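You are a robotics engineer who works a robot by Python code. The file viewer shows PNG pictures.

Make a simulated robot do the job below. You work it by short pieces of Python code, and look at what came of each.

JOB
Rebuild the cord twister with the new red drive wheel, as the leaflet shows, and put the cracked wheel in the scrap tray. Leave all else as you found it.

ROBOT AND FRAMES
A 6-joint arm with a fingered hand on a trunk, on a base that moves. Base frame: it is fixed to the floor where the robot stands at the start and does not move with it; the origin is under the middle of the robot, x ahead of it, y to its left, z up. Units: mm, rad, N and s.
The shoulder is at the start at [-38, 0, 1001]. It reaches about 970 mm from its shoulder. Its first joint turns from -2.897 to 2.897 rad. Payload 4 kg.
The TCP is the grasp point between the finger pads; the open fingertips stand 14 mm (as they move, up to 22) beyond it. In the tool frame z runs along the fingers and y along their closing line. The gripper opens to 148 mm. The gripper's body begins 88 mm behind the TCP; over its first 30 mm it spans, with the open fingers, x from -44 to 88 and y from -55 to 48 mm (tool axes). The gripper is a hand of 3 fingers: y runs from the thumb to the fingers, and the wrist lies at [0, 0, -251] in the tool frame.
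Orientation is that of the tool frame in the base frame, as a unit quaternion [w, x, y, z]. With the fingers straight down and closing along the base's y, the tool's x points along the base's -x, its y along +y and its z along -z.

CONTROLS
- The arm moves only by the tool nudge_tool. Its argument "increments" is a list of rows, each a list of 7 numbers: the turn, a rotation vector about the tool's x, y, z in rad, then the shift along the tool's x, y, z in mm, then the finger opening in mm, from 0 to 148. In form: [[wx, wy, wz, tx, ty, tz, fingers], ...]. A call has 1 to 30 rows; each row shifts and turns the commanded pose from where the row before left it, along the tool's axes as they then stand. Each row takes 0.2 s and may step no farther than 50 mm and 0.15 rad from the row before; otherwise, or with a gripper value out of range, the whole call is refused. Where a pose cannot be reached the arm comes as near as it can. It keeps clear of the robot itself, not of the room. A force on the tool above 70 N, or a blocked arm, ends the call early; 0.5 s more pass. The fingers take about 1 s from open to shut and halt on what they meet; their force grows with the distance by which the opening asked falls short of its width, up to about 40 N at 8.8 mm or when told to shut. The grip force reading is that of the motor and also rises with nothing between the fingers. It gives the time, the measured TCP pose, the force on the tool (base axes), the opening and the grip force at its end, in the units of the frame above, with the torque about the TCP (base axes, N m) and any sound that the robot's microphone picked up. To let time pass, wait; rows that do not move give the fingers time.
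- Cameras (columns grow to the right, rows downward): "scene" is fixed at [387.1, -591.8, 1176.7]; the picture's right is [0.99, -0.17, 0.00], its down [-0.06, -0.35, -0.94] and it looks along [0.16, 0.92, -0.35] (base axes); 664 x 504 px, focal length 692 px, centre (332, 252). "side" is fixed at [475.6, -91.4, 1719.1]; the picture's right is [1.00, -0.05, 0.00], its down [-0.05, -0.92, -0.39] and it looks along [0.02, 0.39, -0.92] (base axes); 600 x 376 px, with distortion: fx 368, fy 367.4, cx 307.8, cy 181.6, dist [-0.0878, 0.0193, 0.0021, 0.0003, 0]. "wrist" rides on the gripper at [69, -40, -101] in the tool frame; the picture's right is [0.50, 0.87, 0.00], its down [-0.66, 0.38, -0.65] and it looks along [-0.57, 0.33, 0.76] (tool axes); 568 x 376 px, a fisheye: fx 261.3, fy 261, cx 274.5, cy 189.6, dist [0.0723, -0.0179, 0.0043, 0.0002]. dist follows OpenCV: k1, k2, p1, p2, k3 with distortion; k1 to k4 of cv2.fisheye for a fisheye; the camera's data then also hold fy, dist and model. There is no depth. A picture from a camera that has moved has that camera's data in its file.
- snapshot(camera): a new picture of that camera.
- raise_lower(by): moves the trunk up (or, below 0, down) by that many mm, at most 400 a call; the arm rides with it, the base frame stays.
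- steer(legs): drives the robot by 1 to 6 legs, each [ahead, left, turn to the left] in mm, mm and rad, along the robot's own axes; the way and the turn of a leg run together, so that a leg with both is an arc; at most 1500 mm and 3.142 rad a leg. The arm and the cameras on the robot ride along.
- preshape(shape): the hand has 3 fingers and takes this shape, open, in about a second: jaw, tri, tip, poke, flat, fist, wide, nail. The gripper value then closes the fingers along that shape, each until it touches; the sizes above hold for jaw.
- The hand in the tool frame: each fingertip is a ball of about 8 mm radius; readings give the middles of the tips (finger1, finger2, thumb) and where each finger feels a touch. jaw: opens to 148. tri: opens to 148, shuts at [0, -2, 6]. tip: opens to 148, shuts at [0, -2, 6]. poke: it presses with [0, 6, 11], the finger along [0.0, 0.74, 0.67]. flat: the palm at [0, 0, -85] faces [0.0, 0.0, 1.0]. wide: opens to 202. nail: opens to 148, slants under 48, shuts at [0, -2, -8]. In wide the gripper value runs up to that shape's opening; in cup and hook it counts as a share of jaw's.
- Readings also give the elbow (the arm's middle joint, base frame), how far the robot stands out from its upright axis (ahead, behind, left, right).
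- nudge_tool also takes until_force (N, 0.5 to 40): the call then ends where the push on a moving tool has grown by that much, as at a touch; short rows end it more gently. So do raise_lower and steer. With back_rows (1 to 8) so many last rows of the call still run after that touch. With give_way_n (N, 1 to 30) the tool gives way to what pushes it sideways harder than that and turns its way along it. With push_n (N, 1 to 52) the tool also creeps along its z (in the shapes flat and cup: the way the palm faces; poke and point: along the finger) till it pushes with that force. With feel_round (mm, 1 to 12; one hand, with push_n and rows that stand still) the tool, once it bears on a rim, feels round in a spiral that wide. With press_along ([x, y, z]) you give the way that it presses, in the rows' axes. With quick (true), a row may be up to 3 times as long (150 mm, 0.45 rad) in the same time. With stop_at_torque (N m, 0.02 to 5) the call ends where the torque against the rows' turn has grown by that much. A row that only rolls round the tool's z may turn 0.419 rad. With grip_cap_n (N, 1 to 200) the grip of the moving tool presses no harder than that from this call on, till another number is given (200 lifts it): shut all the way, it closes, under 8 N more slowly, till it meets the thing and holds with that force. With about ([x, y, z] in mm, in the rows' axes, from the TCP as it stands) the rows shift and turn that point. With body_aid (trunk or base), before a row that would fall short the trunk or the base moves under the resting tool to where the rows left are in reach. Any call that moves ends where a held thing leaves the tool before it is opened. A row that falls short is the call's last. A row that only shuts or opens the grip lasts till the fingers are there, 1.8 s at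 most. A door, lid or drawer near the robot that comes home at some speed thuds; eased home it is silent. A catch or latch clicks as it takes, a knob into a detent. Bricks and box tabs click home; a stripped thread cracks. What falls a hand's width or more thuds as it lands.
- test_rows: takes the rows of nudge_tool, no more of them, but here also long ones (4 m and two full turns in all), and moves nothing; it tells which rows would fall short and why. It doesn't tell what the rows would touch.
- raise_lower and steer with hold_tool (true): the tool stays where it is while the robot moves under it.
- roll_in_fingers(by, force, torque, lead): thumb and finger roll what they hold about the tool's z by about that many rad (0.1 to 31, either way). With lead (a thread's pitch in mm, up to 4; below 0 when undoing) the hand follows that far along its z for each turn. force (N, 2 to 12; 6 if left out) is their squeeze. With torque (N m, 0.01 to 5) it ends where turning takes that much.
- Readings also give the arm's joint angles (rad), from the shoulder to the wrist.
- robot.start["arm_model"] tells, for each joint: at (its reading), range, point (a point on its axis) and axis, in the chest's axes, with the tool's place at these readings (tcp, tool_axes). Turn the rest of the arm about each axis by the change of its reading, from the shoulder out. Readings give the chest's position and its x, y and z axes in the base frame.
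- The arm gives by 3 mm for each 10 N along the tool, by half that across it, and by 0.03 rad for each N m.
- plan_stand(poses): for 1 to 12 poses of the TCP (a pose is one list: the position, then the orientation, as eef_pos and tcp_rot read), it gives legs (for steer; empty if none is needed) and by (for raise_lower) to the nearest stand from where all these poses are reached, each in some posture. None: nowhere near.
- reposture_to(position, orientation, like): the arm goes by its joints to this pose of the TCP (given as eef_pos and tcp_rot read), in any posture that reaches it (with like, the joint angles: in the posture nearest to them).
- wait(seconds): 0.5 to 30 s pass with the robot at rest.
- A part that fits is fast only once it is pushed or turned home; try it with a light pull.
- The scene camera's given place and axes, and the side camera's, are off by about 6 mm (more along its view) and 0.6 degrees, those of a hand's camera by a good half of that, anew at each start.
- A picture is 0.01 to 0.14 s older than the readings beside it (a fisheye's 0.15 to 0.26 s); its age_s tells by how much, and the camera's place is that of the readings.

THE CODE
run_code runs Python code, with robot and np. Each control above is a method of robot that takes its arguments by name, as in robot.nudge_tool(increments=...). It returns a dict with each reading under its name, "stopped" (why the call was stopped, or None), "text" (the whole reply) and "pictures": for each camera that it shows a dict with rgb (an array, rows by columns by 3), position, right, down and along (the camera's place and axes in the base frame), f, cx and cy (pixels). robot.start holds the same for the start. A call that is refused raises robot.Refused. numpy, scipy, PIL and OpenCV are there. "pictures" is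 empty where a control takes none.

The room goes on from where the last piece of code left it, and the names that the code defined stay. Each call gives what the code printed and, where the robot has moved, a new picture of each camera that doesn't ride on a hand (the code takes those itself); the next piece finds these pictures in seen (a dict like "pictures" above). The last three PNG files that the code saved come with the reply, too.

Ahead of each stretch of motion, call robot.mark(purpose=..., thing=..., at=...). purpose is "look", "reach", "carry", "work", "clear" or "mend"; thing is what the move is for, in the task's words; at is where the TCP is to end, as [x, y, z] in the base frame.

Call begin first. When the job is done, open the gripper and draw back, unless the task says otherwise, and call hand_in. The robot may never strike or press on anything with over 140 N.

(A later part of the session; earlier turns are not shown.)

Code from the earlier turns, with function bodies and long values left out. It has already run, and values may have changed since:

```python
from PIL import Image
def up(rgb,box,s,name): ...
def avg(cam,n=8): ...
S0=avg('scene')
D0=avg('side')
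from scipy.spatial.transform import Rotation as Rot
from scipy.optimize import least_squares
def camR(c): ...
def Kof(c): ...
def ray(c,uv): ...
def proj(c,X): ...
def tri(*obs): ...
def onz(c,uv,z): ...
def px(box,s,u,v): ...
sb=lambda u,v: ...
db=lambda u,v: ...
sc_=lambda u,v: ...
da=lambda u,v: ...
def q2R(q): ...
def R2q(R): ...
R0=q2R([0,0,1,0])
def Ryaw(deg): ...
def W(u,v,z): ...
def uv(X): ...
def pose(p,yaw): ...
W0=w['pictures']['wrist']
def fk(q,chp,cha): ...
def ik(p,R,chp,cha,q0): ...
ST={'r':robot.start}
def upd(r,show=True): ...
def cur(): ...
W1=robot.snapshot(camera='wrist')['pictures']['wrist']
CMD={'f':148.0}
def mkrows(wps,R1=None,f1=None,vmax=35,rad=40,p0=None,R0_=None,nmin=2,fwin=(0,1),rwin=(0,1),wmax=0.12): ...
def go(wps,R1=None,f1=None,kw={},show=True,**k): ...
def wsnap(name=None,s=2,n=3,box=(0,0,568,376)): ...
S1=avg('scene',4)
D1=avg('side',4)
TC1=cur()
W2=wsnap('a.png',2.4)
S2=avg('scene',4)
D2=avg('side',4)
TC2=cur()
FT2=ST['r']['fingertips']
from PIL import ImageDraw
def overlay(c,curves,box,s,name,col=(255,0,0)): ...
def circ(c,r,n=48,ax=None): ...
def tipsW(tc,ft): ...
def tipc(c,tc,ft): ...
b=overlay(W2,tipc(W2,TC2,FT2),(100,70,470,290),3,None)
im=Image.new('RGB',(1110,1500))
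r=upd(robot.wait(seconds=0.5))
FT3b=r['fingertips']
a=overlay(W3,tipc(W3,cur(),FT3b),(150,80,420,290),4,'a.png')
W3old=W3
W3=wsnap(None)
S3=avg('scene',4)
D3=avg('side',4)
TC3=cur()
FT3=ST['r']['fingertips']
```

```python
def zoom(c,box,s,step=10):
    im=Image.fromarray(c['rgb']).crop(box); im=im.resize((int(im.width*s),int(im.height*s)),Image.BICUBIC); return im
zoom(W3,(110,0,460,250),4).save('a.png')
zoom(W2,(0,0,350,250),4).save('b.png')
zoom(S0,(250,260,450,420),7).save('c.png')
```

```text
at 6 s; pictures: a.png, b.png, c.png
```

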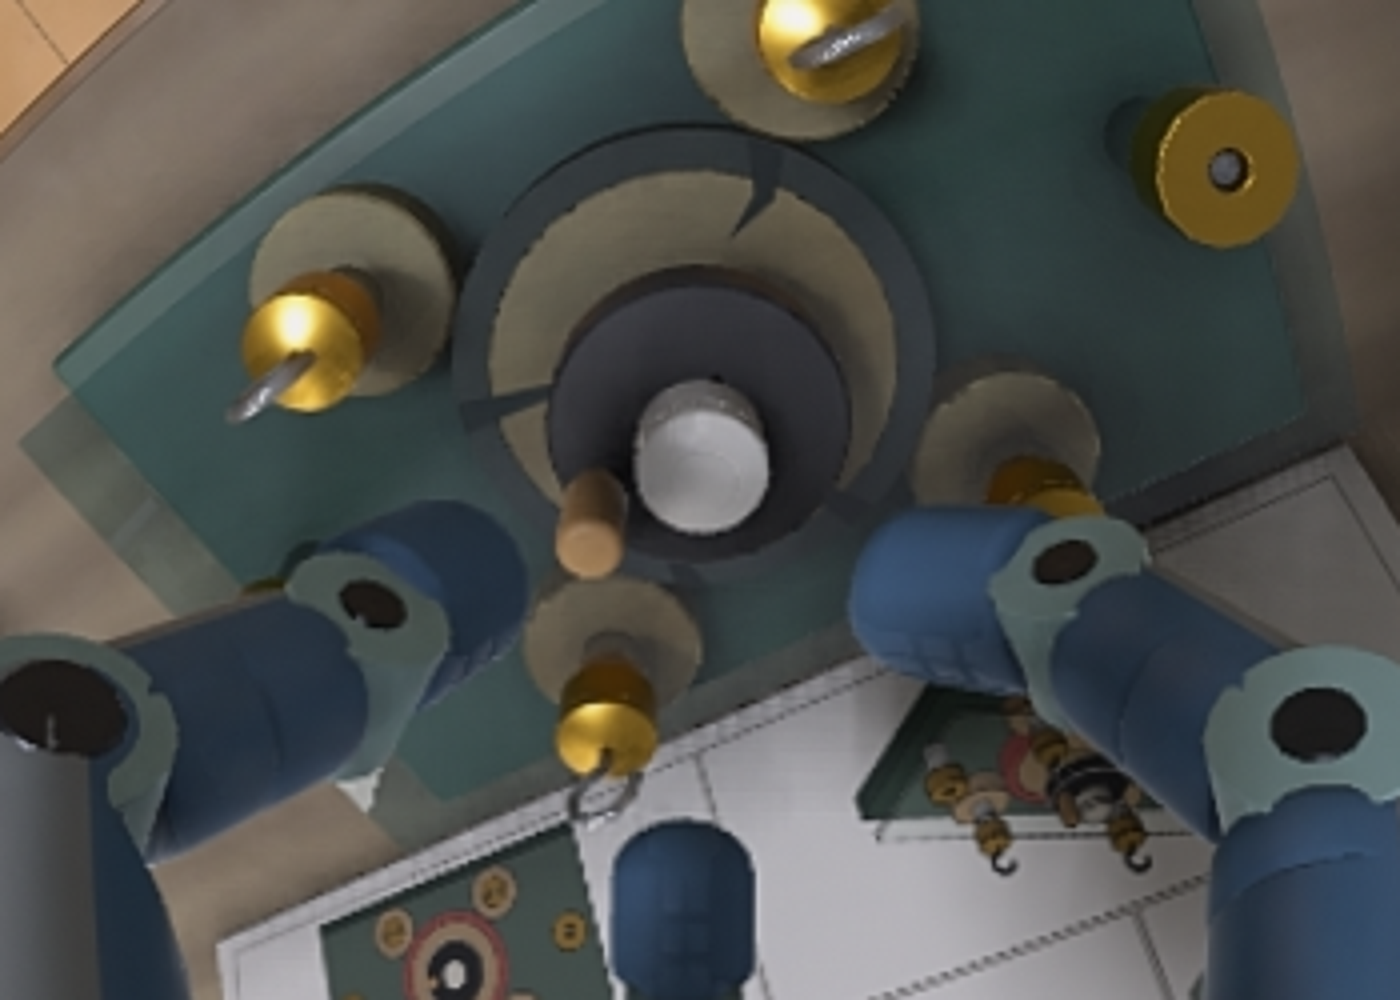

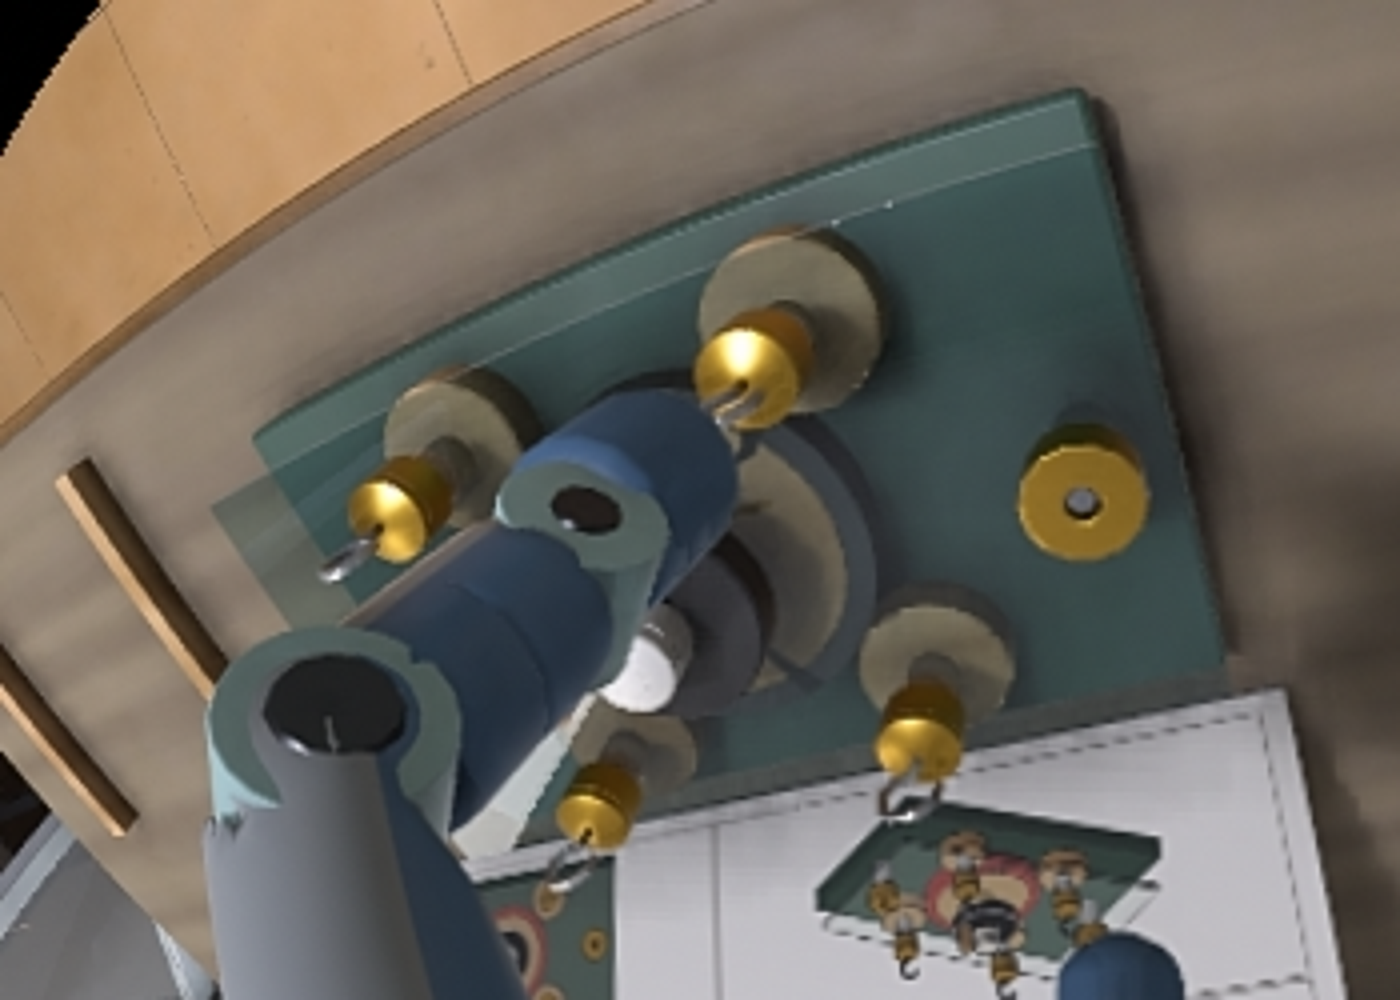

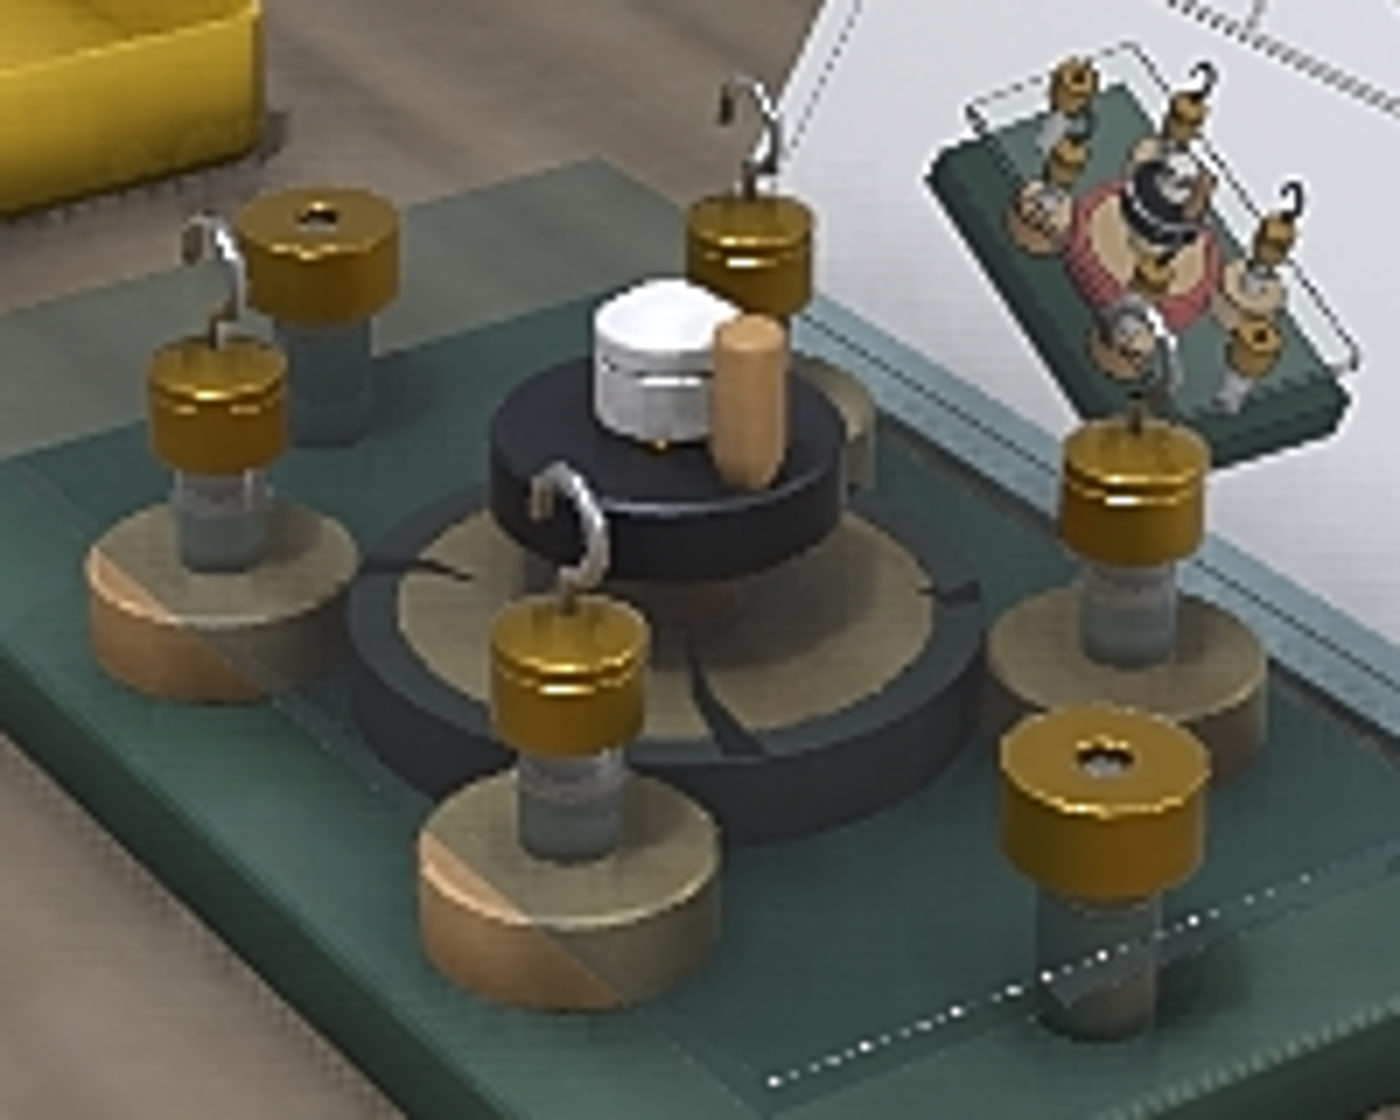

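```python
w3=lambda u,v:px((110,0),4,u,v); w2=lambda u,v:px((0,0),4,u,v); s7=lambda u,v:px((250,260),7,u,v); x2=lambda u,v:px((0,0),2,u,v); x24=lambda u,v:px((0,0),2.4,u,v)
OBS=[] # (cam, name, uv, sigma)
def add(c,f,d,sg=0.5):
    for k,p in d.items(): OBS.append((c,k,f(*p),sg))
CAMS={'S':S0,'D':D0,'W0':W0,'W1':W1,'W2':W2,'W3':W3}
add('W3',w3,{'nutF':(1228,169),'cap':(702,470),'knob':(589,545),'hA':(303,353),'hB':(828,35),'hD':(606,738),'plNL':(20,443),'baseNL':(53,368),'lfBL':(1347,445),'lfBR':(217,943),'crack':(733,238),'faBR':(320,925)})
add('W2',w2,{'nutF':(1083,502),'hA':(387,521),'hB':(748,378),'hC':(919,748),'hD':(592,821),'plNL':(211,507),'baseNL':(253,438),'baseFL':(1085,92),'lfBL':(1283,688),'bat1F':(65,477)},0.8)
add('W3',x24,{'bat1F':(151,308)},1)
add('S',s7,{'nutF':(319,217),'nutN':(1105,759),'hA':(570,632),'hB':(218,367),'hC':(750,222),'hD':(1135,452),'cap':(668,322),'knob':(750,332),'plFR':(597,156),'plNL':(768,1085),'crack':(473,578)})
add('S',sb,{'baseNL':(636,872),'baseNR':(1218,632),'baseFL':(85,372),'plFL':(108,270)},0.8)
add('S',lambda u,v:px((370,90),3.5,u,v),{'lfTL':(247,52),'lfBR':(815,1303),'faBR':(666,1165)},0.6)
add('S',sc_,{'red':(879,115),'trNL':(285,515),'trNR':(738,402),'trFR':(492,255),'trFL':(80,345)},1.2)
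add('D',db,{'nutN':(692,897),'nutF':(352,231),'cap':(517,537),'knob':(554,604),'baseNL':(468,1104),'baseNR':(948,846),'baseFL':(96,320),'plFL':(116,292),'plFR':(528,92),'lfBL':(588,47)},0.5)
add('D',da,{'red':(476,149),'lfTL':(744,284),'lfBR':(786,1046),'faBR':(757,964),'trNL':(237,493),'trNR':(401,410),'trFR':(312,252),'trFL':(150,322)},0.7)
add('W1',x2,{'nutF':(94,319),'red':(670,603),'trNL':(398,152),'trNR':(416,425),'trFR':(714,447),'trFL':(815,207),'baseFL':(152,106),'hC':(49,400)},1.2)
add('W0',x2,{'red':(645,668),'trNL':(446,430),'trNR':(452,564),'trFR':(674,574),'trFL':(741,452)},1.2)
def corr(c,x):
    d=dict(c); M=camR(c); d['position']=np.array(c['position'],float)+M.T@x[:3]
    M2=Rot.from_rotvec(x[3:6]).as_matrix()@M; d['right'],d['down'],d['along']=M2
    return d
def BA(verbose=True):
    names=sorted({o[1] for o in OBS}); wn=[k for k in CAMS if k[0]=='W']
    X0=[]
    for n in names:
        ob=[(CAMS[o[0]],o[2]) for o in OBS if o[1]==n]
        X0.append(tri(*ob)[0] if len(ob)>1 else onz(ob[0][0],ob[0][1],820))
    def unpack(x):
        cal={'S':x[0:6],'D':x[6:12],'W':x[12:18]}; i=18; cs={'S':corr(S0,cal['S']),'D':corr(D0,cal['D'])}; e=[]
        for k in wn:
            cs[k]=corr(CAMS[k],cal['W']+x[i:i+6]); e.append(x[i:i+6]); i+=6
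        return cal,cs,np.array(e),dict(zip(names,x[i:].reshape(-1,3)))
    def res(x):
        cal,cs,e,Pn=unpack(x); r=[]
        for c,n,p,sg in OBS: r+=list((proj(cs[c],Pn[n])[0]-p)/sg)
        for k,s in (('S',1),('D',1),('W',0.6)): r+=list(cal[k]/(s*np.array([4,4,7,.007,.007,.007])))
        r+=list((e/np.array([.8,.8,.8,.002,.002,.002])).ravel())
        r+=EXTRA(cal,cs,Pn)
        return np.array(r)
    x0=np.r_[np.zeros(18+6*len(wn)),np.ravel(X0)]
    xs=np.r_[np.tile([1,1,1,.003,.003,.003],3+len(wn)),np.ones(3*len(names))]
    s=least_squares(res,x0,x_scale=xs,loss='soft_l1',f_scale=1.5)
    cal,cs,e,Pn=unpack(s.x)
    if verbose:
        for k in cal: print(k,cal[k][:3],np.degrees(cal[k][3:]))
        print(e[:,:3])
        cov=np.linalg.inv(s.jac.T@s.jac); sd=np.sqrt(np.diag(cov)); print('sd W',sd[12:15],np.degrees(sd[15:18]))
        sdp=sd[18+6*len(wn):].reshape(-1,3)
        for i,n in enumerate(names): print(n,Pn[n],uv(Pn[n]),sdp[i])
        print([(c,n,np.round(proj(cs[c],Pn[n])[0]-p,1).tolist()) for c,n,p,sg in OBS if np.linalg.norm(proj(cs[c],Pn[n])[0]-p)>2*sg])
    return cal,cs,Pn
Wn={'position':np.array([69.1,-39.9,-101.7]),'right':np.array([.5,.866,0]),'down':np.array([-.6555,.3785,-.6535]),'along':np.array([-.566,.3268,.7569]),**{k:W3[k] for k in('f','fy','cx','cy','dist','model')}}
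nsym=np.array([.5,.866,0])
def EXTRA(cal,cs,Pn):
    r=[]; ct=corr(Wn,cal['W'])
    # level constraints
    r+=[(Pn['nutF'][2]-Pn['nutN'][2])/.3,(Pn['hA'][2]-Pn['hB'][2])/.4,(Pn['hA'][2]-Pn['hC'][2])/.4,(Pn['hA'][2]-Pn['hD'][2])/.4,(Pn['baseNL'][2]-Pn['baseNR'][2])/.5,(Pn['baseNL'][2]-Pn['baseFL'][2])/.5,(Pn['plFL'][2]-Pn['plFR'][2])/.5,(Pn['lfBL'][2]-Pn['lfBR'][2])/.5]
    # finger2 lies in the symmetry plane
    for p,dist in ((x2(559,545),185),(x2(566,735),120),(w3(684,890),153)):
        o,d=ray(ct,p); r.append((o+d*dist)@nsym/0.5)
    return r
CAL,CS,PN=BA()
```

```text
S [  0.71   2.47 -24.33] [ 0.3  -0.12 -0.14]
D [-3.06 -1.89 -0.61] [-0.11  0.22 -0.24]
W [-3.66  0.46  1.15] [-0.18 -0.08  0.21]
[[-0.09  0.17  0.09]
 [-0.45  0.38 -0.67]
 [ 1.89 -0.11  0.28]
 [-0.62 -0.39  0.27]]
sd W [0.52 1.99 2.97] [0.18 0.17 0.16]
baseFL [386.38 160.08 784.18] [-82.2  139.76 784.18] [2.37 1.25 3.45]
baseNL [492.21 -87.12 784.63] [ -82.32 -129.14  784.63] [2.42 1.65 3.42]
baseNR [644.32 -20.92 784.74] [  83.57 -128.21  784.74] [3.23 1.82 3.45]
bat1F [ 520.29 -217.56  759.81] [-107.89 -260.09  759.81] [ 4.48 10.54  9.3 ]
cap [515.87  68.97 852.06] [  0.92   5.01 852.06] [2.57 0.96 3.19]
crack [486.6   79.84 803.41] [-21.7   26.54 803.41] [2.52 1.02 3.39]
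faBR [703.11 -84.12 781.09] [ 112.71 -209.46  781.09] [3.44 1.9  3.58]
hA [488.52  -0.68 836.98] [-51.65 -48.23 836.98] [2.41 1.18 3.2 ]
hB [446.8   96.76 836.86] [-51.62  57.76 836.86] [2.37 0.92 3.2 ]
hC [543.85 137.88 836.93] [ 53.79  57.33 836.93] [2.82 1.16 3.22]
hD [585.26  40.87 837.03] [ 53.63 -48.15 837.03] [2.86 1.13 3.22]
knob [524.57  48.16 859.19] [  0.72 -17.54 859.19] [2.58 1.01 3.16]
lfBL [555.84 249.35 772.7 ] [108.72 155.06 772.7 ] [3.07 1.69 3.63]
lfBR [ 719.43 -137.21  772.58] [ 106.79 -264.68  772.58] [3.5  2.18 3.61]
lfTL [ 694.72  309.05 1031.05] [ 259.88  155.22 1031.05] [3.85 2.67 3.31]
nutF [471.85 171.79 828.36] [  0.97 116.85 828.36] [2.55 1.07 3.25]
nutN [559.75 -34.33 828.33] [   0.56 -107.22  828.33] [2.71 1.69 3.25]
plFL [395.26 159.9  814.69] [-74.12 136.1  814.69] [2.44 1.8  3.49]
plFR [531.25 220.05 814.8 ] [ 74.57 137.81 814.8 ] [2.93 1.95 3.49]
plNL [500.54 -84.04 813.81] [ -73.44 -129.58  813.81] [2.41 1.61 3.28]
red [557.99 576.93 817.35] [239.74 455.31 817.35] [4.   3.52 4.06]
trFL [282.96 433.96 800.07] [-69.37 432.25 800.07] [2.48 2.64 3.87]
trFR [414.55 492.77 800.35] [ 74.74 434.46 800.35] [3.19 3.07 3.95]
trNL [349.89 281.5  800.6 ] [-67.92 265.74 800.6 ] [2.49 1.46 3.54]
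trNR [480.73 340.58 802.1 ] [ 75.62 268.5  802.1 ] [3.14 1.79 3.66]
[('W1', 'baseFL', [-5.6, 2.8])]
at 6 s; pictures: none, as the robot has not moved
```

```python
def wc(img,cam): d=dict(cam); d['rgb']=img['rgb']; return d
TC0=(np.array(robot.start['eef_pos']),R0); FT0=robot.start['fingertips']
def panel(key,imgs,s,half):
    ims=[]
    for img,tc,ft in imgs:
        c=wc(img,CS[key]); m=proj(c,tc[0]+[0,0,70])[0].astype(int)
        cv=tipc(c,tc,ft)+[(x,(0,255,0)) for x in []]+[(np.array([tc[0]+tc[1]@[0,0,-z] for z in range(0,260,10)]),(255,255,0))]
        ims.append(overlay(c,cv,(m[0]-half,m[1]-int(half*1.4),m[0]+half,m[1]+int(half*1.4)),s,None))
    im=Image.new('RGB',(ims[0].width*2,ims[0].height*2))
    for i,a in enumerate(ims): im.paste(a,((i%2)*a.width,(i//2)*a.height))
    return im
L=[(S0,TC0,FT0),(S1,TC1,FT0),(S2,TC2,FT2),(S3,TC3,FT3)]
panel('S',L,4,80).save('a.png')
panel('D',[(D0,TC0,FT0),(D1,TC1,FT0),(D2,TC2,FT2),(D3,TC3,FT3)],6,45).save('b.png')
```

```text
at 6 s; pictures: a.png, b.png
```

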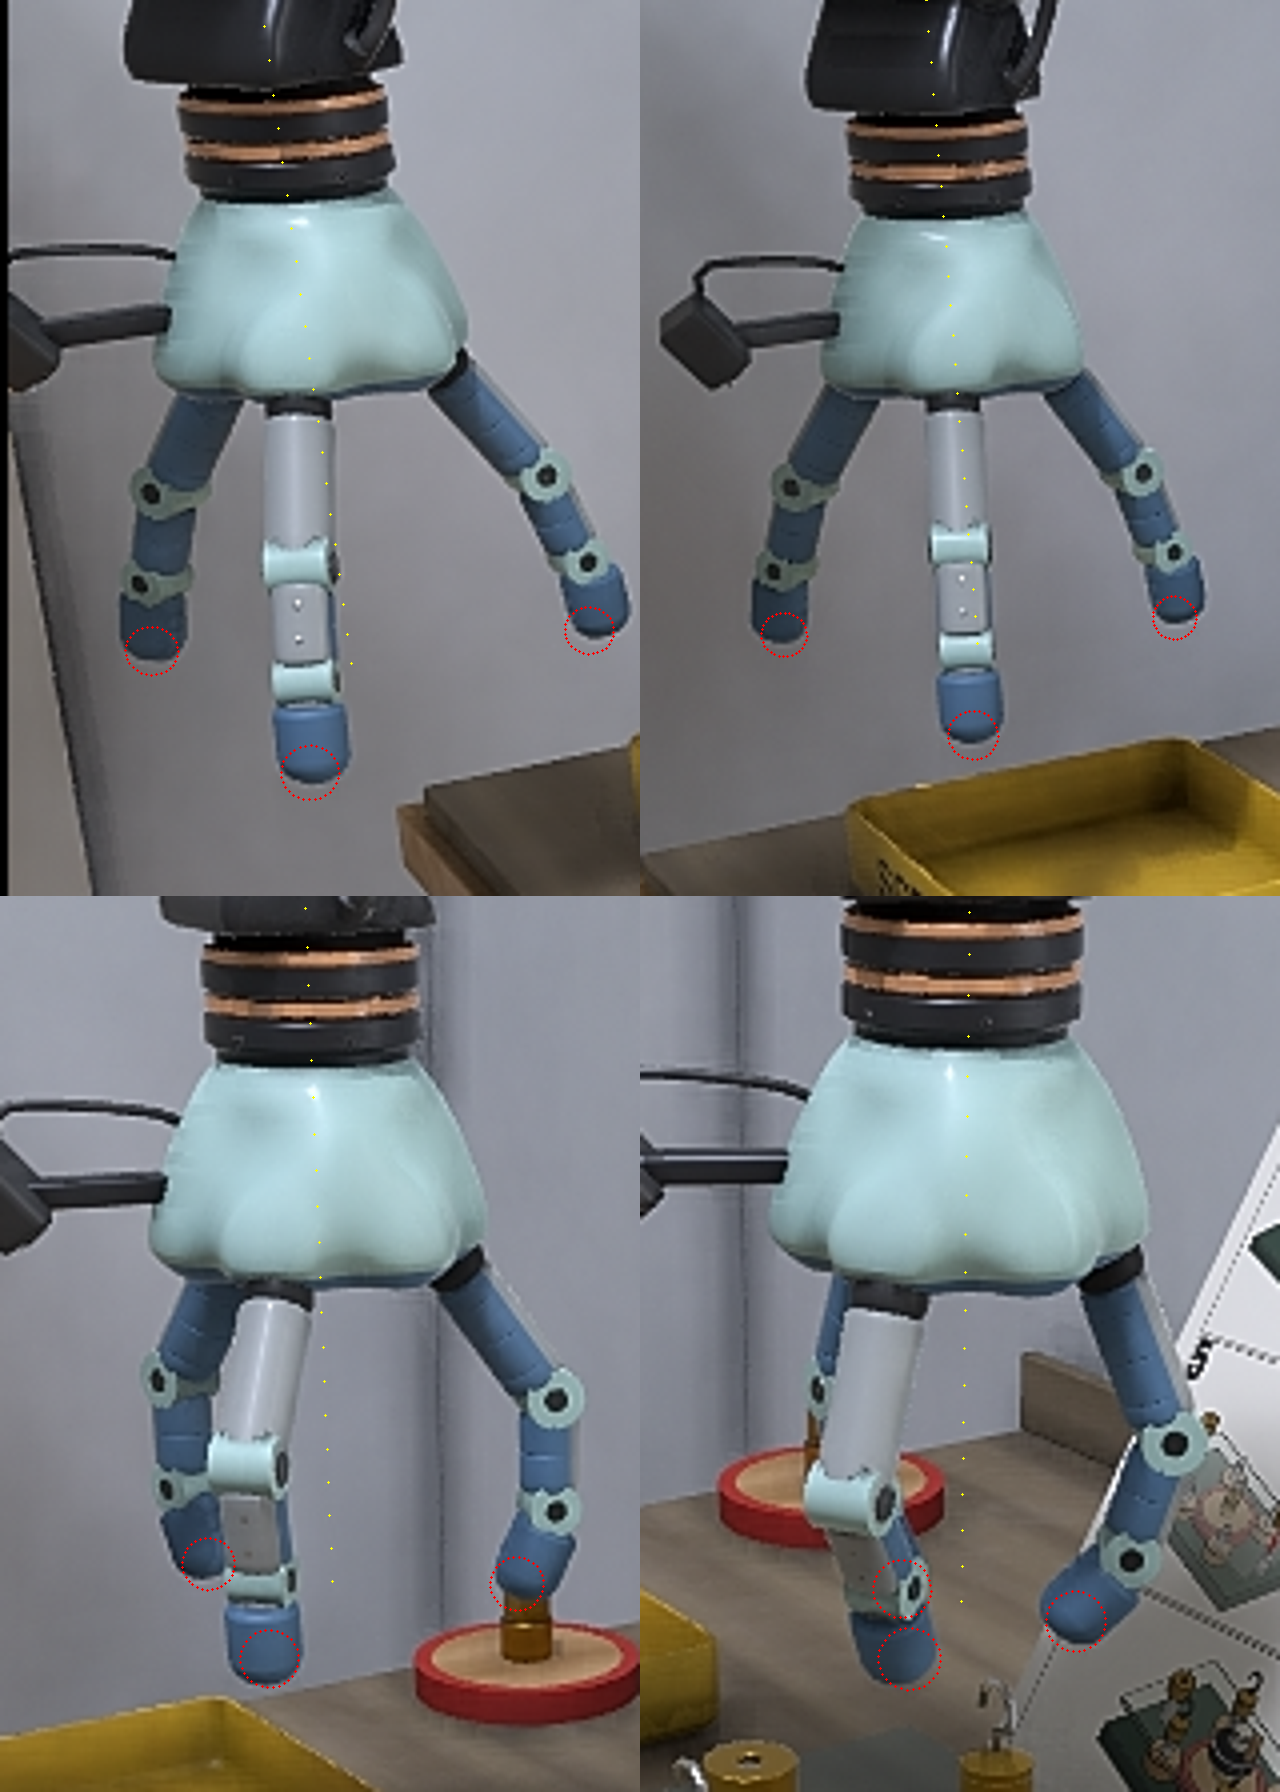

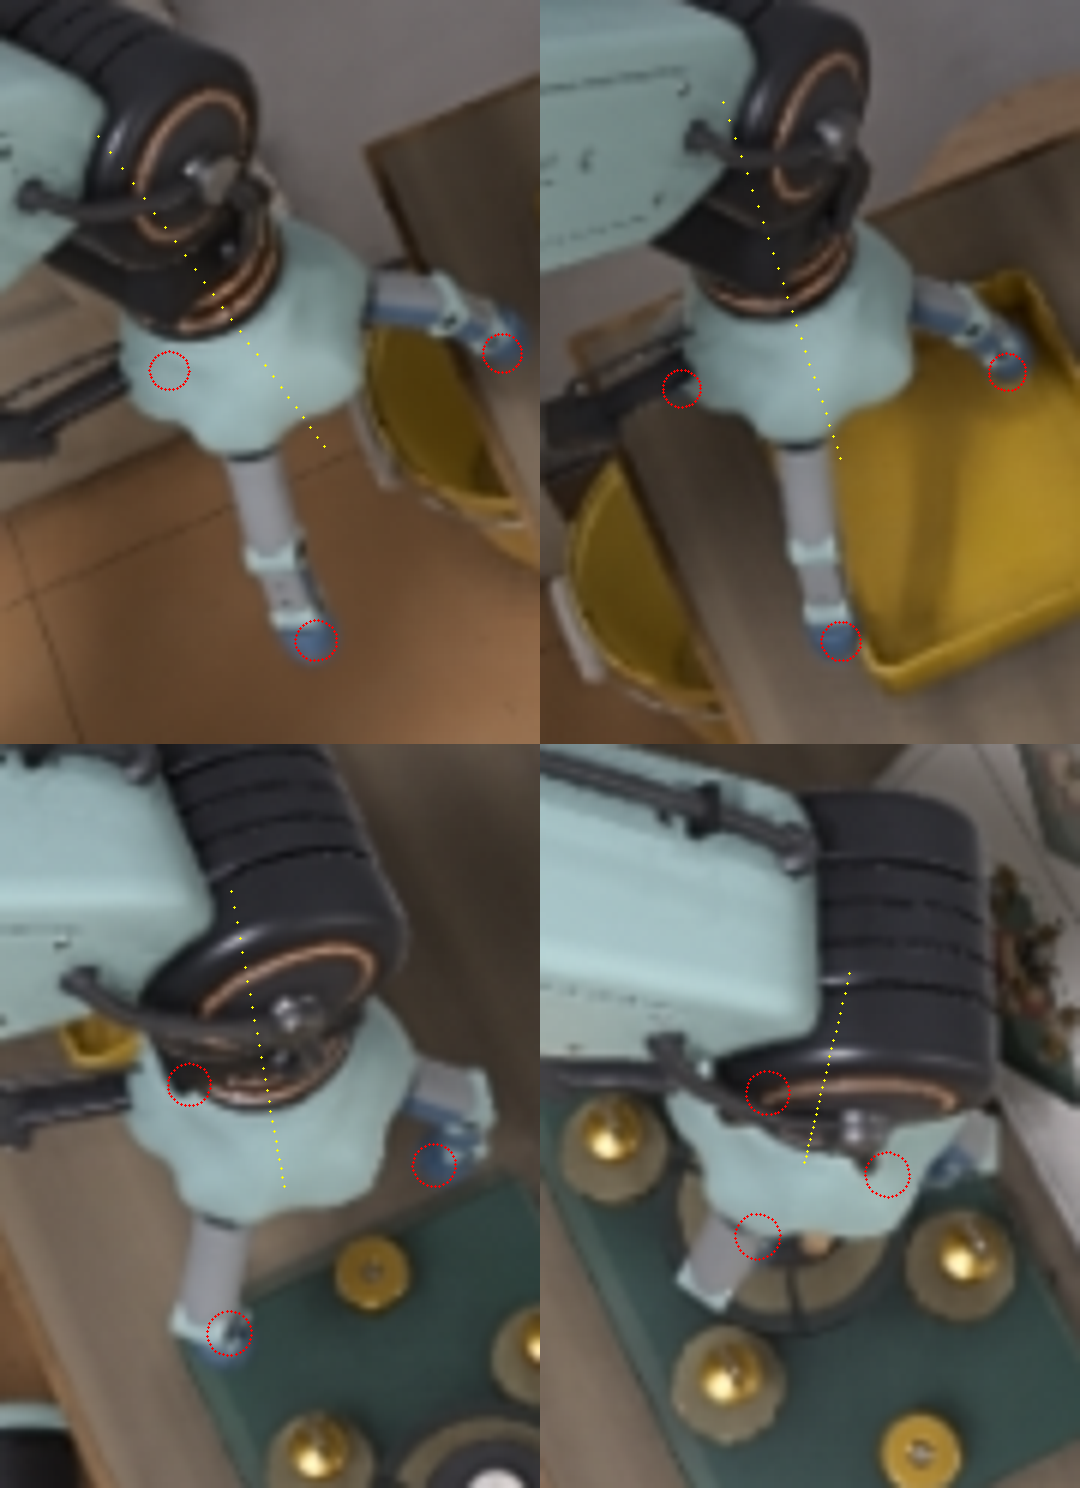

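```python
KN=[]
def addk(key,L,s,half,items):
    for i,j,(u_,v_) in items:
        img,tc,ft=L[i]; m=proj(CS[key],tc[0]+[0,0,70])[0].astype(int)
        wdt=2*half*s; hgt=2*int(half*1.4)*s
        KN.append((key,tipsW(tc,ft)[j],px((m[0]-half,m[1]-int(half*1.4)),s,u_-(i%2)*wdt,v_-(i//2)*hgt)))
addk('S',L,4,80,[(0,0,(153,634)),(0,2,(312,753)),(0,1,(596,611)),(1,0,(782,620)),(1,2,(972,718)),(1,1,(1178,601)),(2,2,(266,1655)),(2,1,(523,1572)),(3,2,(899,1650)),(3,1,(1077,1613))])
addk('D',[(D0,TC0,FT0),(D1,TC1,FT0)],6,45,[(0,2,(312,643)),(0,1,(503,346)),(1,2,(832,640)),(1,1,(1010,360))])
OBS=[o for o in OBS if not(o[0]=='W1' and o[1]=='baseFL') and o[1]!='bat1F']
EX0=EXTRA
def EXTRA(cal,cs,Pn):
    r=EX0(cal,cs,Pn)
    for k,X,p in KN: r+=list((proj(cs[k],X)[0]-p)/1.2)
    return r
CAL,CS,PN=BA()
print([np.round(proj(CS[k],X)[0]-p,1).tolist() for k,X,p in KN])
overlay(wc(W3,CS['W3']),tipc(CS['W3'],TC3,FT3),(150,80,420,290),4,'a.png')
```

```text
S [  1.6    3.52 -23.08] [ 0.47 -0.06  0.06]
D [-3.03 -1.83  3.4 ] [-0.01  0.22 -0.11]
W [-3.71 -2.41  4.19] [-0.12 -0.07  0.32]
[[-0.09 -0.14  0.16]
 [-0.16 -0.12 -0.71]
 [ 1.5   0.    0.48]
 [-0.64  0.03  0.13]]
sd W [0.5  1.04 1.01] [0.17 0.16 0.15]
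baseFL [387.11 158.83 781.47] [-82.03 138.33 781.47] [0.86 1.11 1.29]
baseNL [492.92 -87.27 781.72] [ -81.73 -129.55  781.72] [1.01 1.24 1.22]
baseNR [644.9  -20.91 781.83] [  84.1  -128.43  781.83] [1.49 1.57 1.28]
cap [516.12  68.77 848.61] [  1.07   4.73 848.61] [0.85 0.87 1.02]
crack [486.96  79.48 799.81] [-21.51  26.06 799.81] [0.87 0.93 1.16]
faBR [703.87 -83.93 778.33] [ 113.48 -209.59  778.33] [1.57 1.47 1.44]
hA [488.98  -0.9  833.56] [-51.32 -48.62 833.56] [0.84 0.98 0.92]
hB [447.07  96.29 833.39] [-51.55  57.23 833.39] [0.72 0.83 0.95]
hC [543.88 137.47 833.45] [ 53.65  56.94 833.45] [0.99 1.11 0.96]
hD [585.59  40.81 833.68] [ 53.91 -48.33 833.68] [1.05 1.   0.97]
knob [524.83  48.02 855.81] [  0.91 -17.77 855.81] [0.89 0.89 1.01]
lfBL [555.42 248.31 769.99] [107.92 154.27 769.99] [1.18 1.51 1.51]
lfBR [ 720.38 -136.95  769.91] [ 107.77 -264.82  769.91] [1.65 1.59 1.46]
lfTL [ 693.96  309.51 1027.23] [ 259.37  155.95 1027.23] [1.74 2.51 1.62]
nutF [471.95 171.3  824.66] [  0.86 116.37 824.66] [0.77 0.95 1.  ]
nutN [560.47 -33.83 824.69] [   1.41 -107.04  824.69] [1.08 1.4  1.02]
plFL [395.41 159.5  810.61] [-74.14 135.67 810.61] [1.02 1.65 1.33]
plFR [531.28 219.99 810.73] [ 74.58 137.75 810.73] [1.06 1.82 1.31]
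plNL [501.22 -84.17 810.67] [ -72.87 -129.97  810.67] [0.96 1.22 1.12]
red [557.29 576.88 812.72] [239.08 455.53 812.72] [2.09 2.86 2.27]
trFL [282.54 433.91 795.13] [-69.78 432.36 795.13] [1.13 2.12 2.3 ]
trFR [414.11 492.73 795.57] [ 74.33 434.59 795.57] [1.55 2.46 2.13]
trNL [349.7  281.32 795.98] [-68.16 265.66 795.98] [1.19 1.06 1.64]
trNR [480.56 340.56 797.6 ] [ 75.45 268.55 797.6 ] [1.5  1.42 1.7 ]
[]
[[-0.4, 0.4], [-0.7, 1.2], [-1.6, 1.4], [0.7, 0.3], [0.3, 1.0], [-0.6, 1.2], [0.8, -2.4], [-1.3, -0.0], [2.5, -0.7], [-0.3, -0.7], [0.2, -1.1], [-0.4, 0.3], [1.3, -0.6], [-0.4, 1.1]]
at 6 s; pictures: a.png
```

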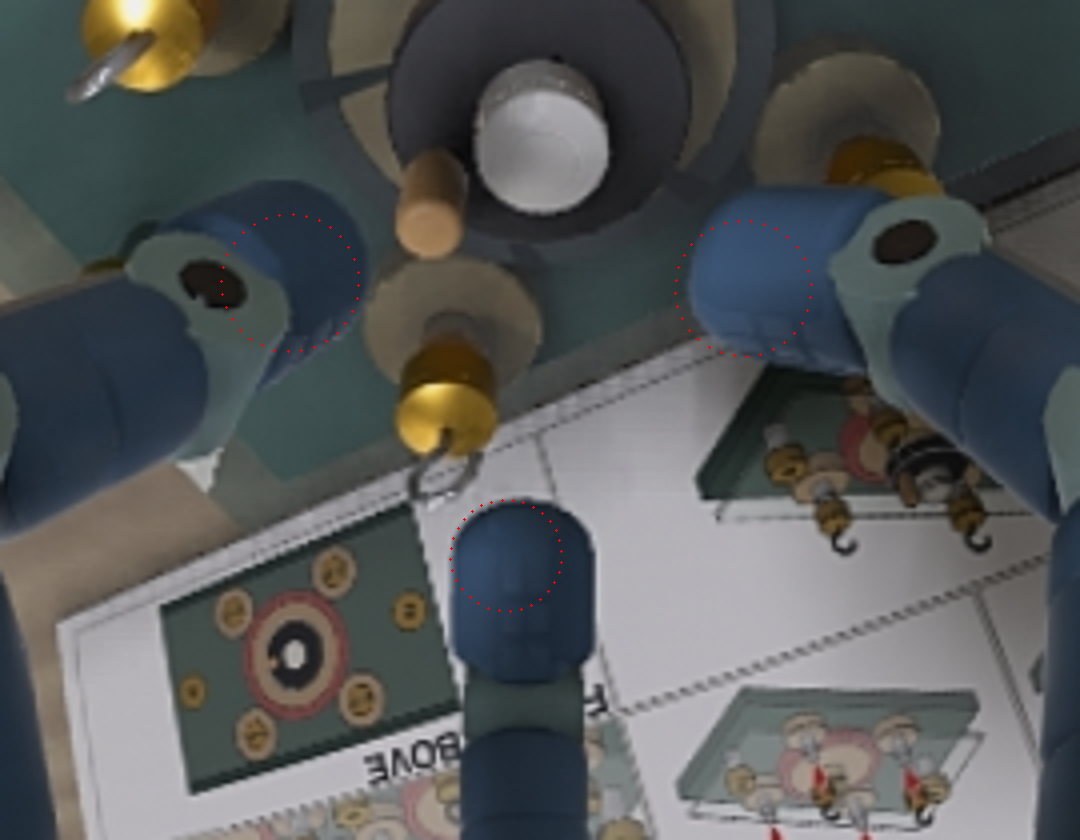

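```python
C=np.mean([PN[k] for k in('hA','hB','hC','hD','nutF','nutN','cap')],0); C[2]=0
ang=np.radians(23.35); U=np.array([np.cos(ang),np.sin(ang),0]); V=np.array([-np.sin(ang),np.cos(ang),0])
print(C)
HK={'hA':(-52.7,-52.7),'hB':(-52.7,52.7),'hC':(52.7,52.7),'hD':(52.7,-52.7)}; NT={'nutF':(0,111.7),'nutN':(0,-111.7)}
G=(0,255,0);Y=(255,255,0);B=(0,200,255)
def model():
    cv=[circ(W(0,0,847),11.5),circ(W(0,0,835),11.5),(circ(W(0,0,834),27,96),G),(circ(W(0,0,822),27,96),G),(circ(W(0,0,799),52,160),Y),(circ(W(0,0,784),52,160),Y),circ(W(0,-22.3,855),5.5)]
    for u,v in HK.values(): cv+=[circ(W(u,v,832),11.3),circ(W(u,v,819),11.3),(circ(W(u,v,798),22,64),B),(circ(W(u,v,784),22,64),B)]
    for u,v in NT.values(): cv+=[circ(W(u,v,824.7),14),circ(W(u,v,811),14),(circ(W(u,v,782),8),B)]
    return cv
overlay(CS['S'],model(),(250,260,450,420),7,'a.png')
overlay(CS['W3'],model(),(110,0,460,250),4,'b.png')
```

```text
[516.29  68.56   0.  ]
at 6 s; pictures: a.png, b.png
```

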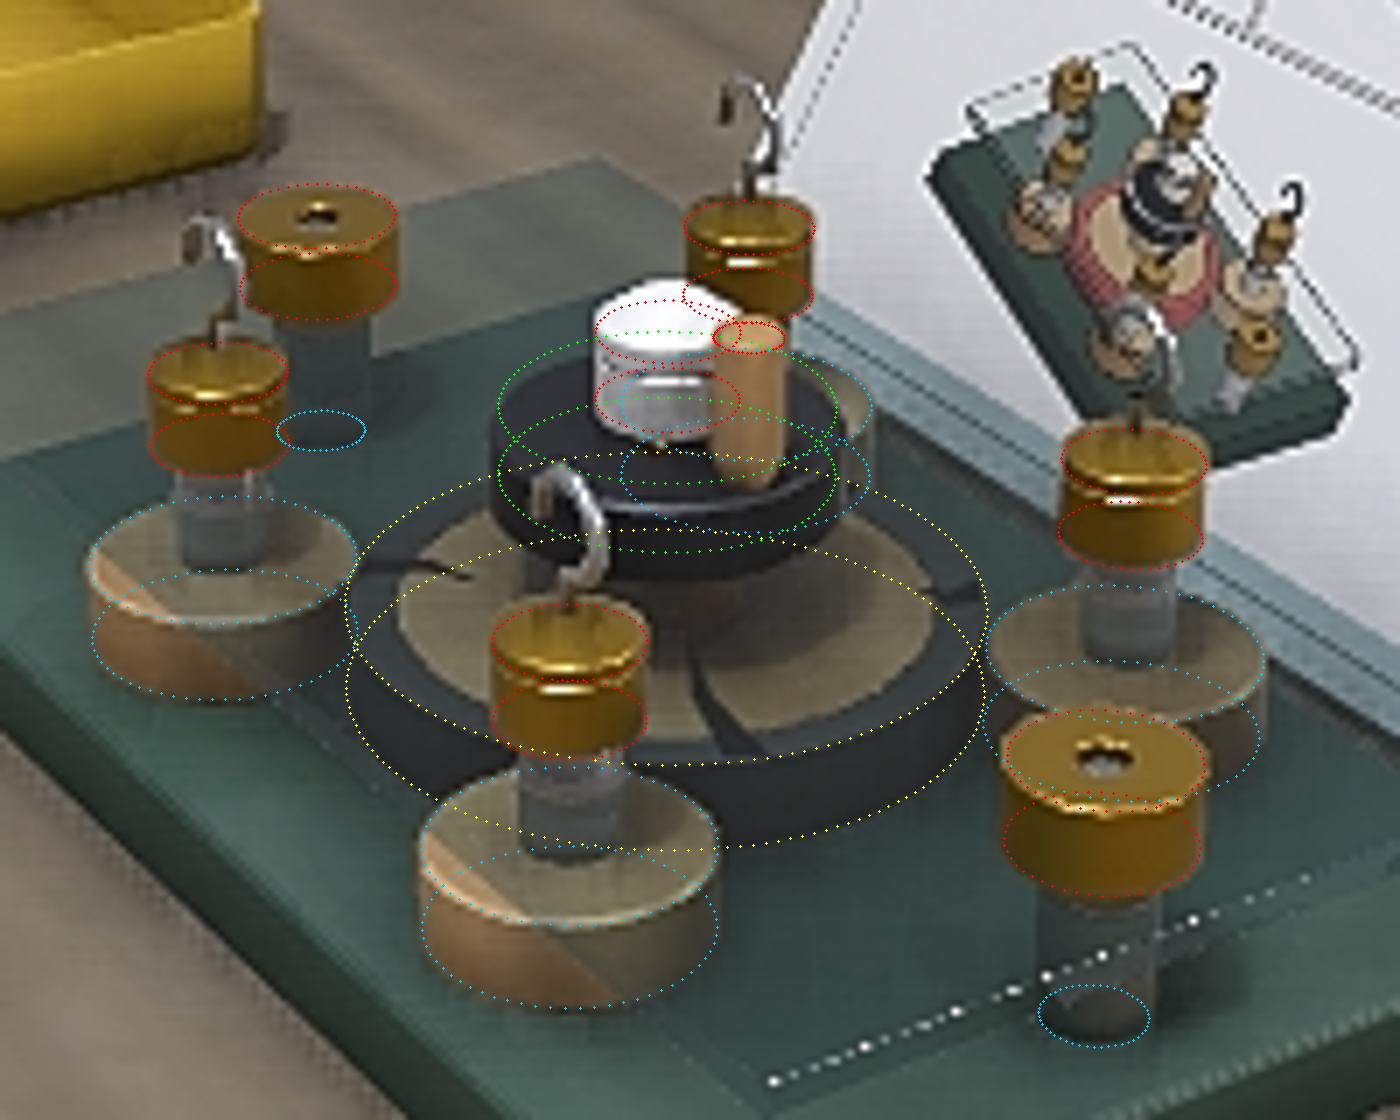

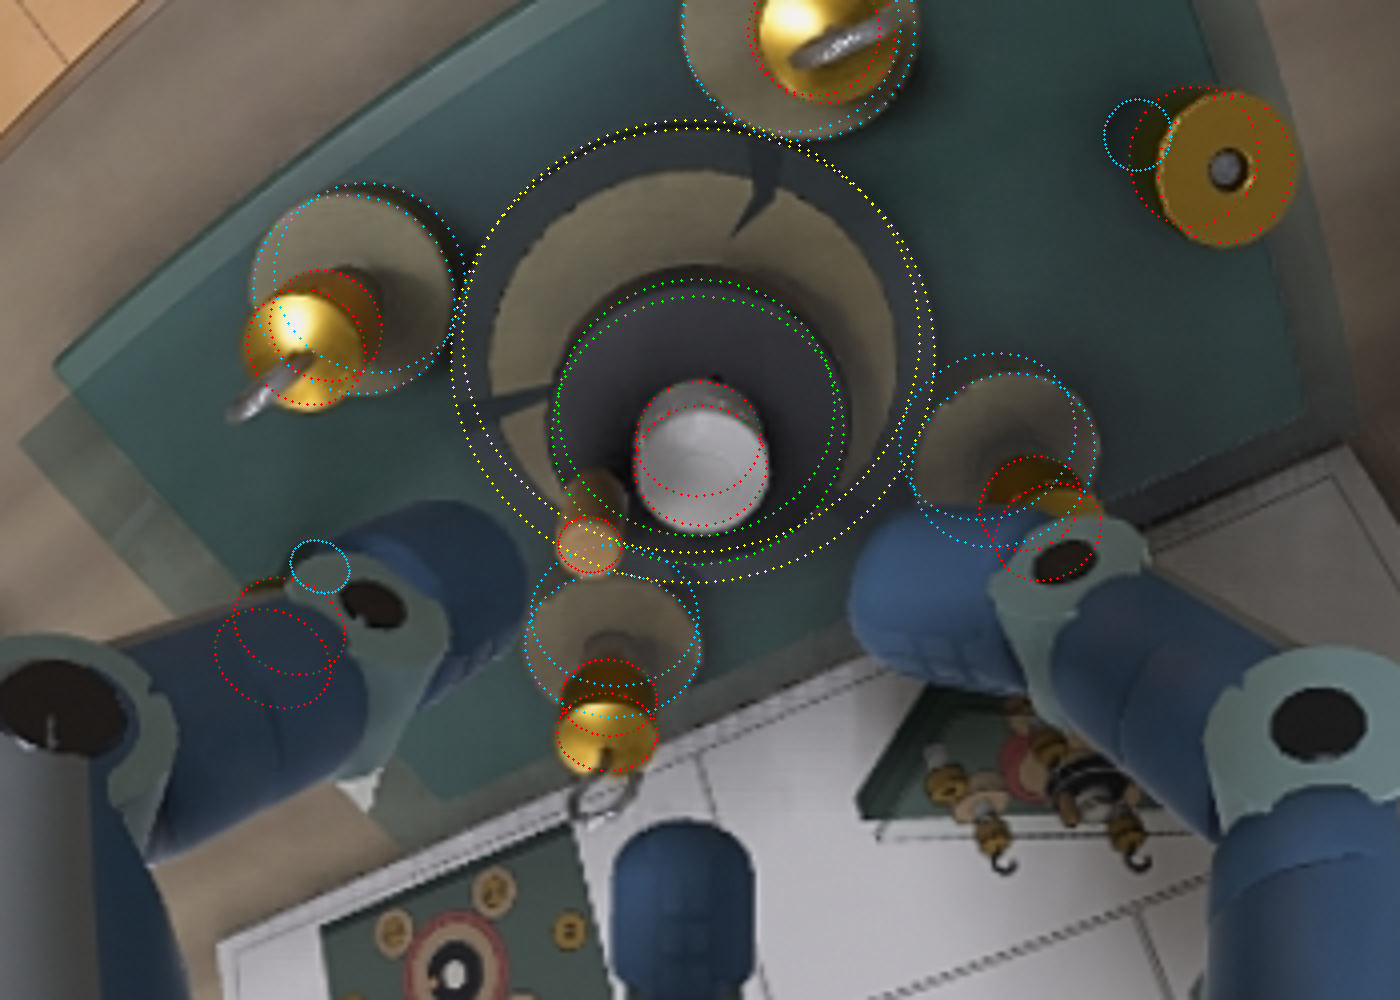

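```python
EST={'p':np.array(ST['r']['eef_pos'],float),'R':Ryaw(-37.05)@Rot.from_rotvec([0,0,0]).as_matrix()}
def cmdpose(): return EST['p'].copy(),EST['R'].copy()
def fuse(g=0.35,gz=None):
    p,R=cur(); d=p-EST['p']; gg=np.array([g,g,g if gz is None else gz]); EST['p']=EST['p']+gg*d
    EST['R']=Rot.from_rotvec(g*Rot.from_matrix(R@EST['R'].T).as_rotvec()).as_matrix()@EST['R']
def apply_rows(rows):
    p,R=cmdpose()
    for r in rows: p=p+R@np.array(r[3:6]); R=R@Rot.from_rotvec(r[:3]).as_matrix()
    EST['p'],EST['R']=p,R
def still(n,f=None): return [[0,0,0,0,0,0,float(CMD['f'] if f is None else f)] for i in range(n)]
def run(rows,g=0.35,show=True,**kw):
    r=robot.nudge_tool(increments=rows,**kw); CMD['f']=rows[-1][6]; apply_rows(rows); upd(r,show)
    if show: print('    read-cmd',cur()[0]-EST['p'],'rows',len(rows))
    if r['stopped'] or kw.get('push_n'): fuse(0.5,1.0)
    else: fuse(g)
    return r
def go(wps,R1=None,f1=None,kw={},show=True,hold=1,g=0.35,extra=[],**k):
    p,R=cmdpose(); rows,f=mkrows(wps,R1,f1,p0=p,R0_=R,**k)
    return run(rows+still(hold,f)+extra,g,show,**kw)
def tipcen(r=None):
    r=r or ST['r']; t=np.array(r['fingertips']); 
    s=least_squares(lambda x:np.hypot(t[:,0]-x[0],t[:,1]-x[1])-x[2],[0,0,20]).x
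    X=np.array(r['eef_pos'])+q2R(r['tcp_rot'])@np.array([s[0],s[1],t[:,2].mean()])
    return s,uv(X)
def Wc(d): return corr(d,CAL['W'])
def ssnap(n=3):
    ims=[robot.snapshot(camera='scene')['pictures']['scene']['rgb'].astype(float) for i in range(n)]
    return wc({'rgb':np.mean(ims,0).round().astype(np.uint8)},CS['S'])
def dsnap(n=3):
    ims=[robot.snapshot(camera='side')['pictures']['side']['rgb'].astype(float) for i in range(n)]
    return wc({'rgb':np.mean(ims,0).round().astype(np.uint8)},CS['D'])
def look(X=None,name='a.png',cv=[],half=55,wbox=(180,80,380,260)):
    X=cur()[0] if X is None else X
    s=ssnap(); w_=Wc(wsnap()); m=proj(s,X)[0].astype(int)
    a=overlay(s,cv,(m[0]-half,m[1]-half,m[0]+half,m[1]+half),720/(2*half),None)
    b=overlay(w_,cv,wbox,720/(wbox[3]-wbox[1]),None)
    im=Image.new('RGB',(a.width+b.width,720)); im.paste(a,(0,0)); im.paste(b,(a.width,0)); im.save(name)
    return s,w_
robot.mark(purpose='reach',thing='white cap',at=W(0,0,846.5).tolist())
go([W(0,0,885),W(0,0,846.5)],Ryaw(-36.65),40,vmax=20,fwin=(0,.5),hold=2)
s,w_=look(W(0,0,840),cv=[circ(W(0,0,847),11.5)])
```

```text
t 7.6 pos [517.2, 72.3, 846.5] uv [  2.31   3.08 846.5 ] rv [ -0.12   0.   -36.47] F [-0.1, 0.6, 0.2] T [0.03, 0.01, 0.01] open 39.2 gf 0.1 stop None
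    mean force: [0.25, -0.07, -0.28] | fingertips: [[24.1, 13.7, 6.1], [-23.9, 14.2, 5.4], [0.2, -27.9, 5.3]] | joints allow a turn about the tool's z of: [3.84, -2.094]
    read-cmd [0.91 3.74 0.  ] rows 8
at 8 s; pictures: scene, side, a.png
```

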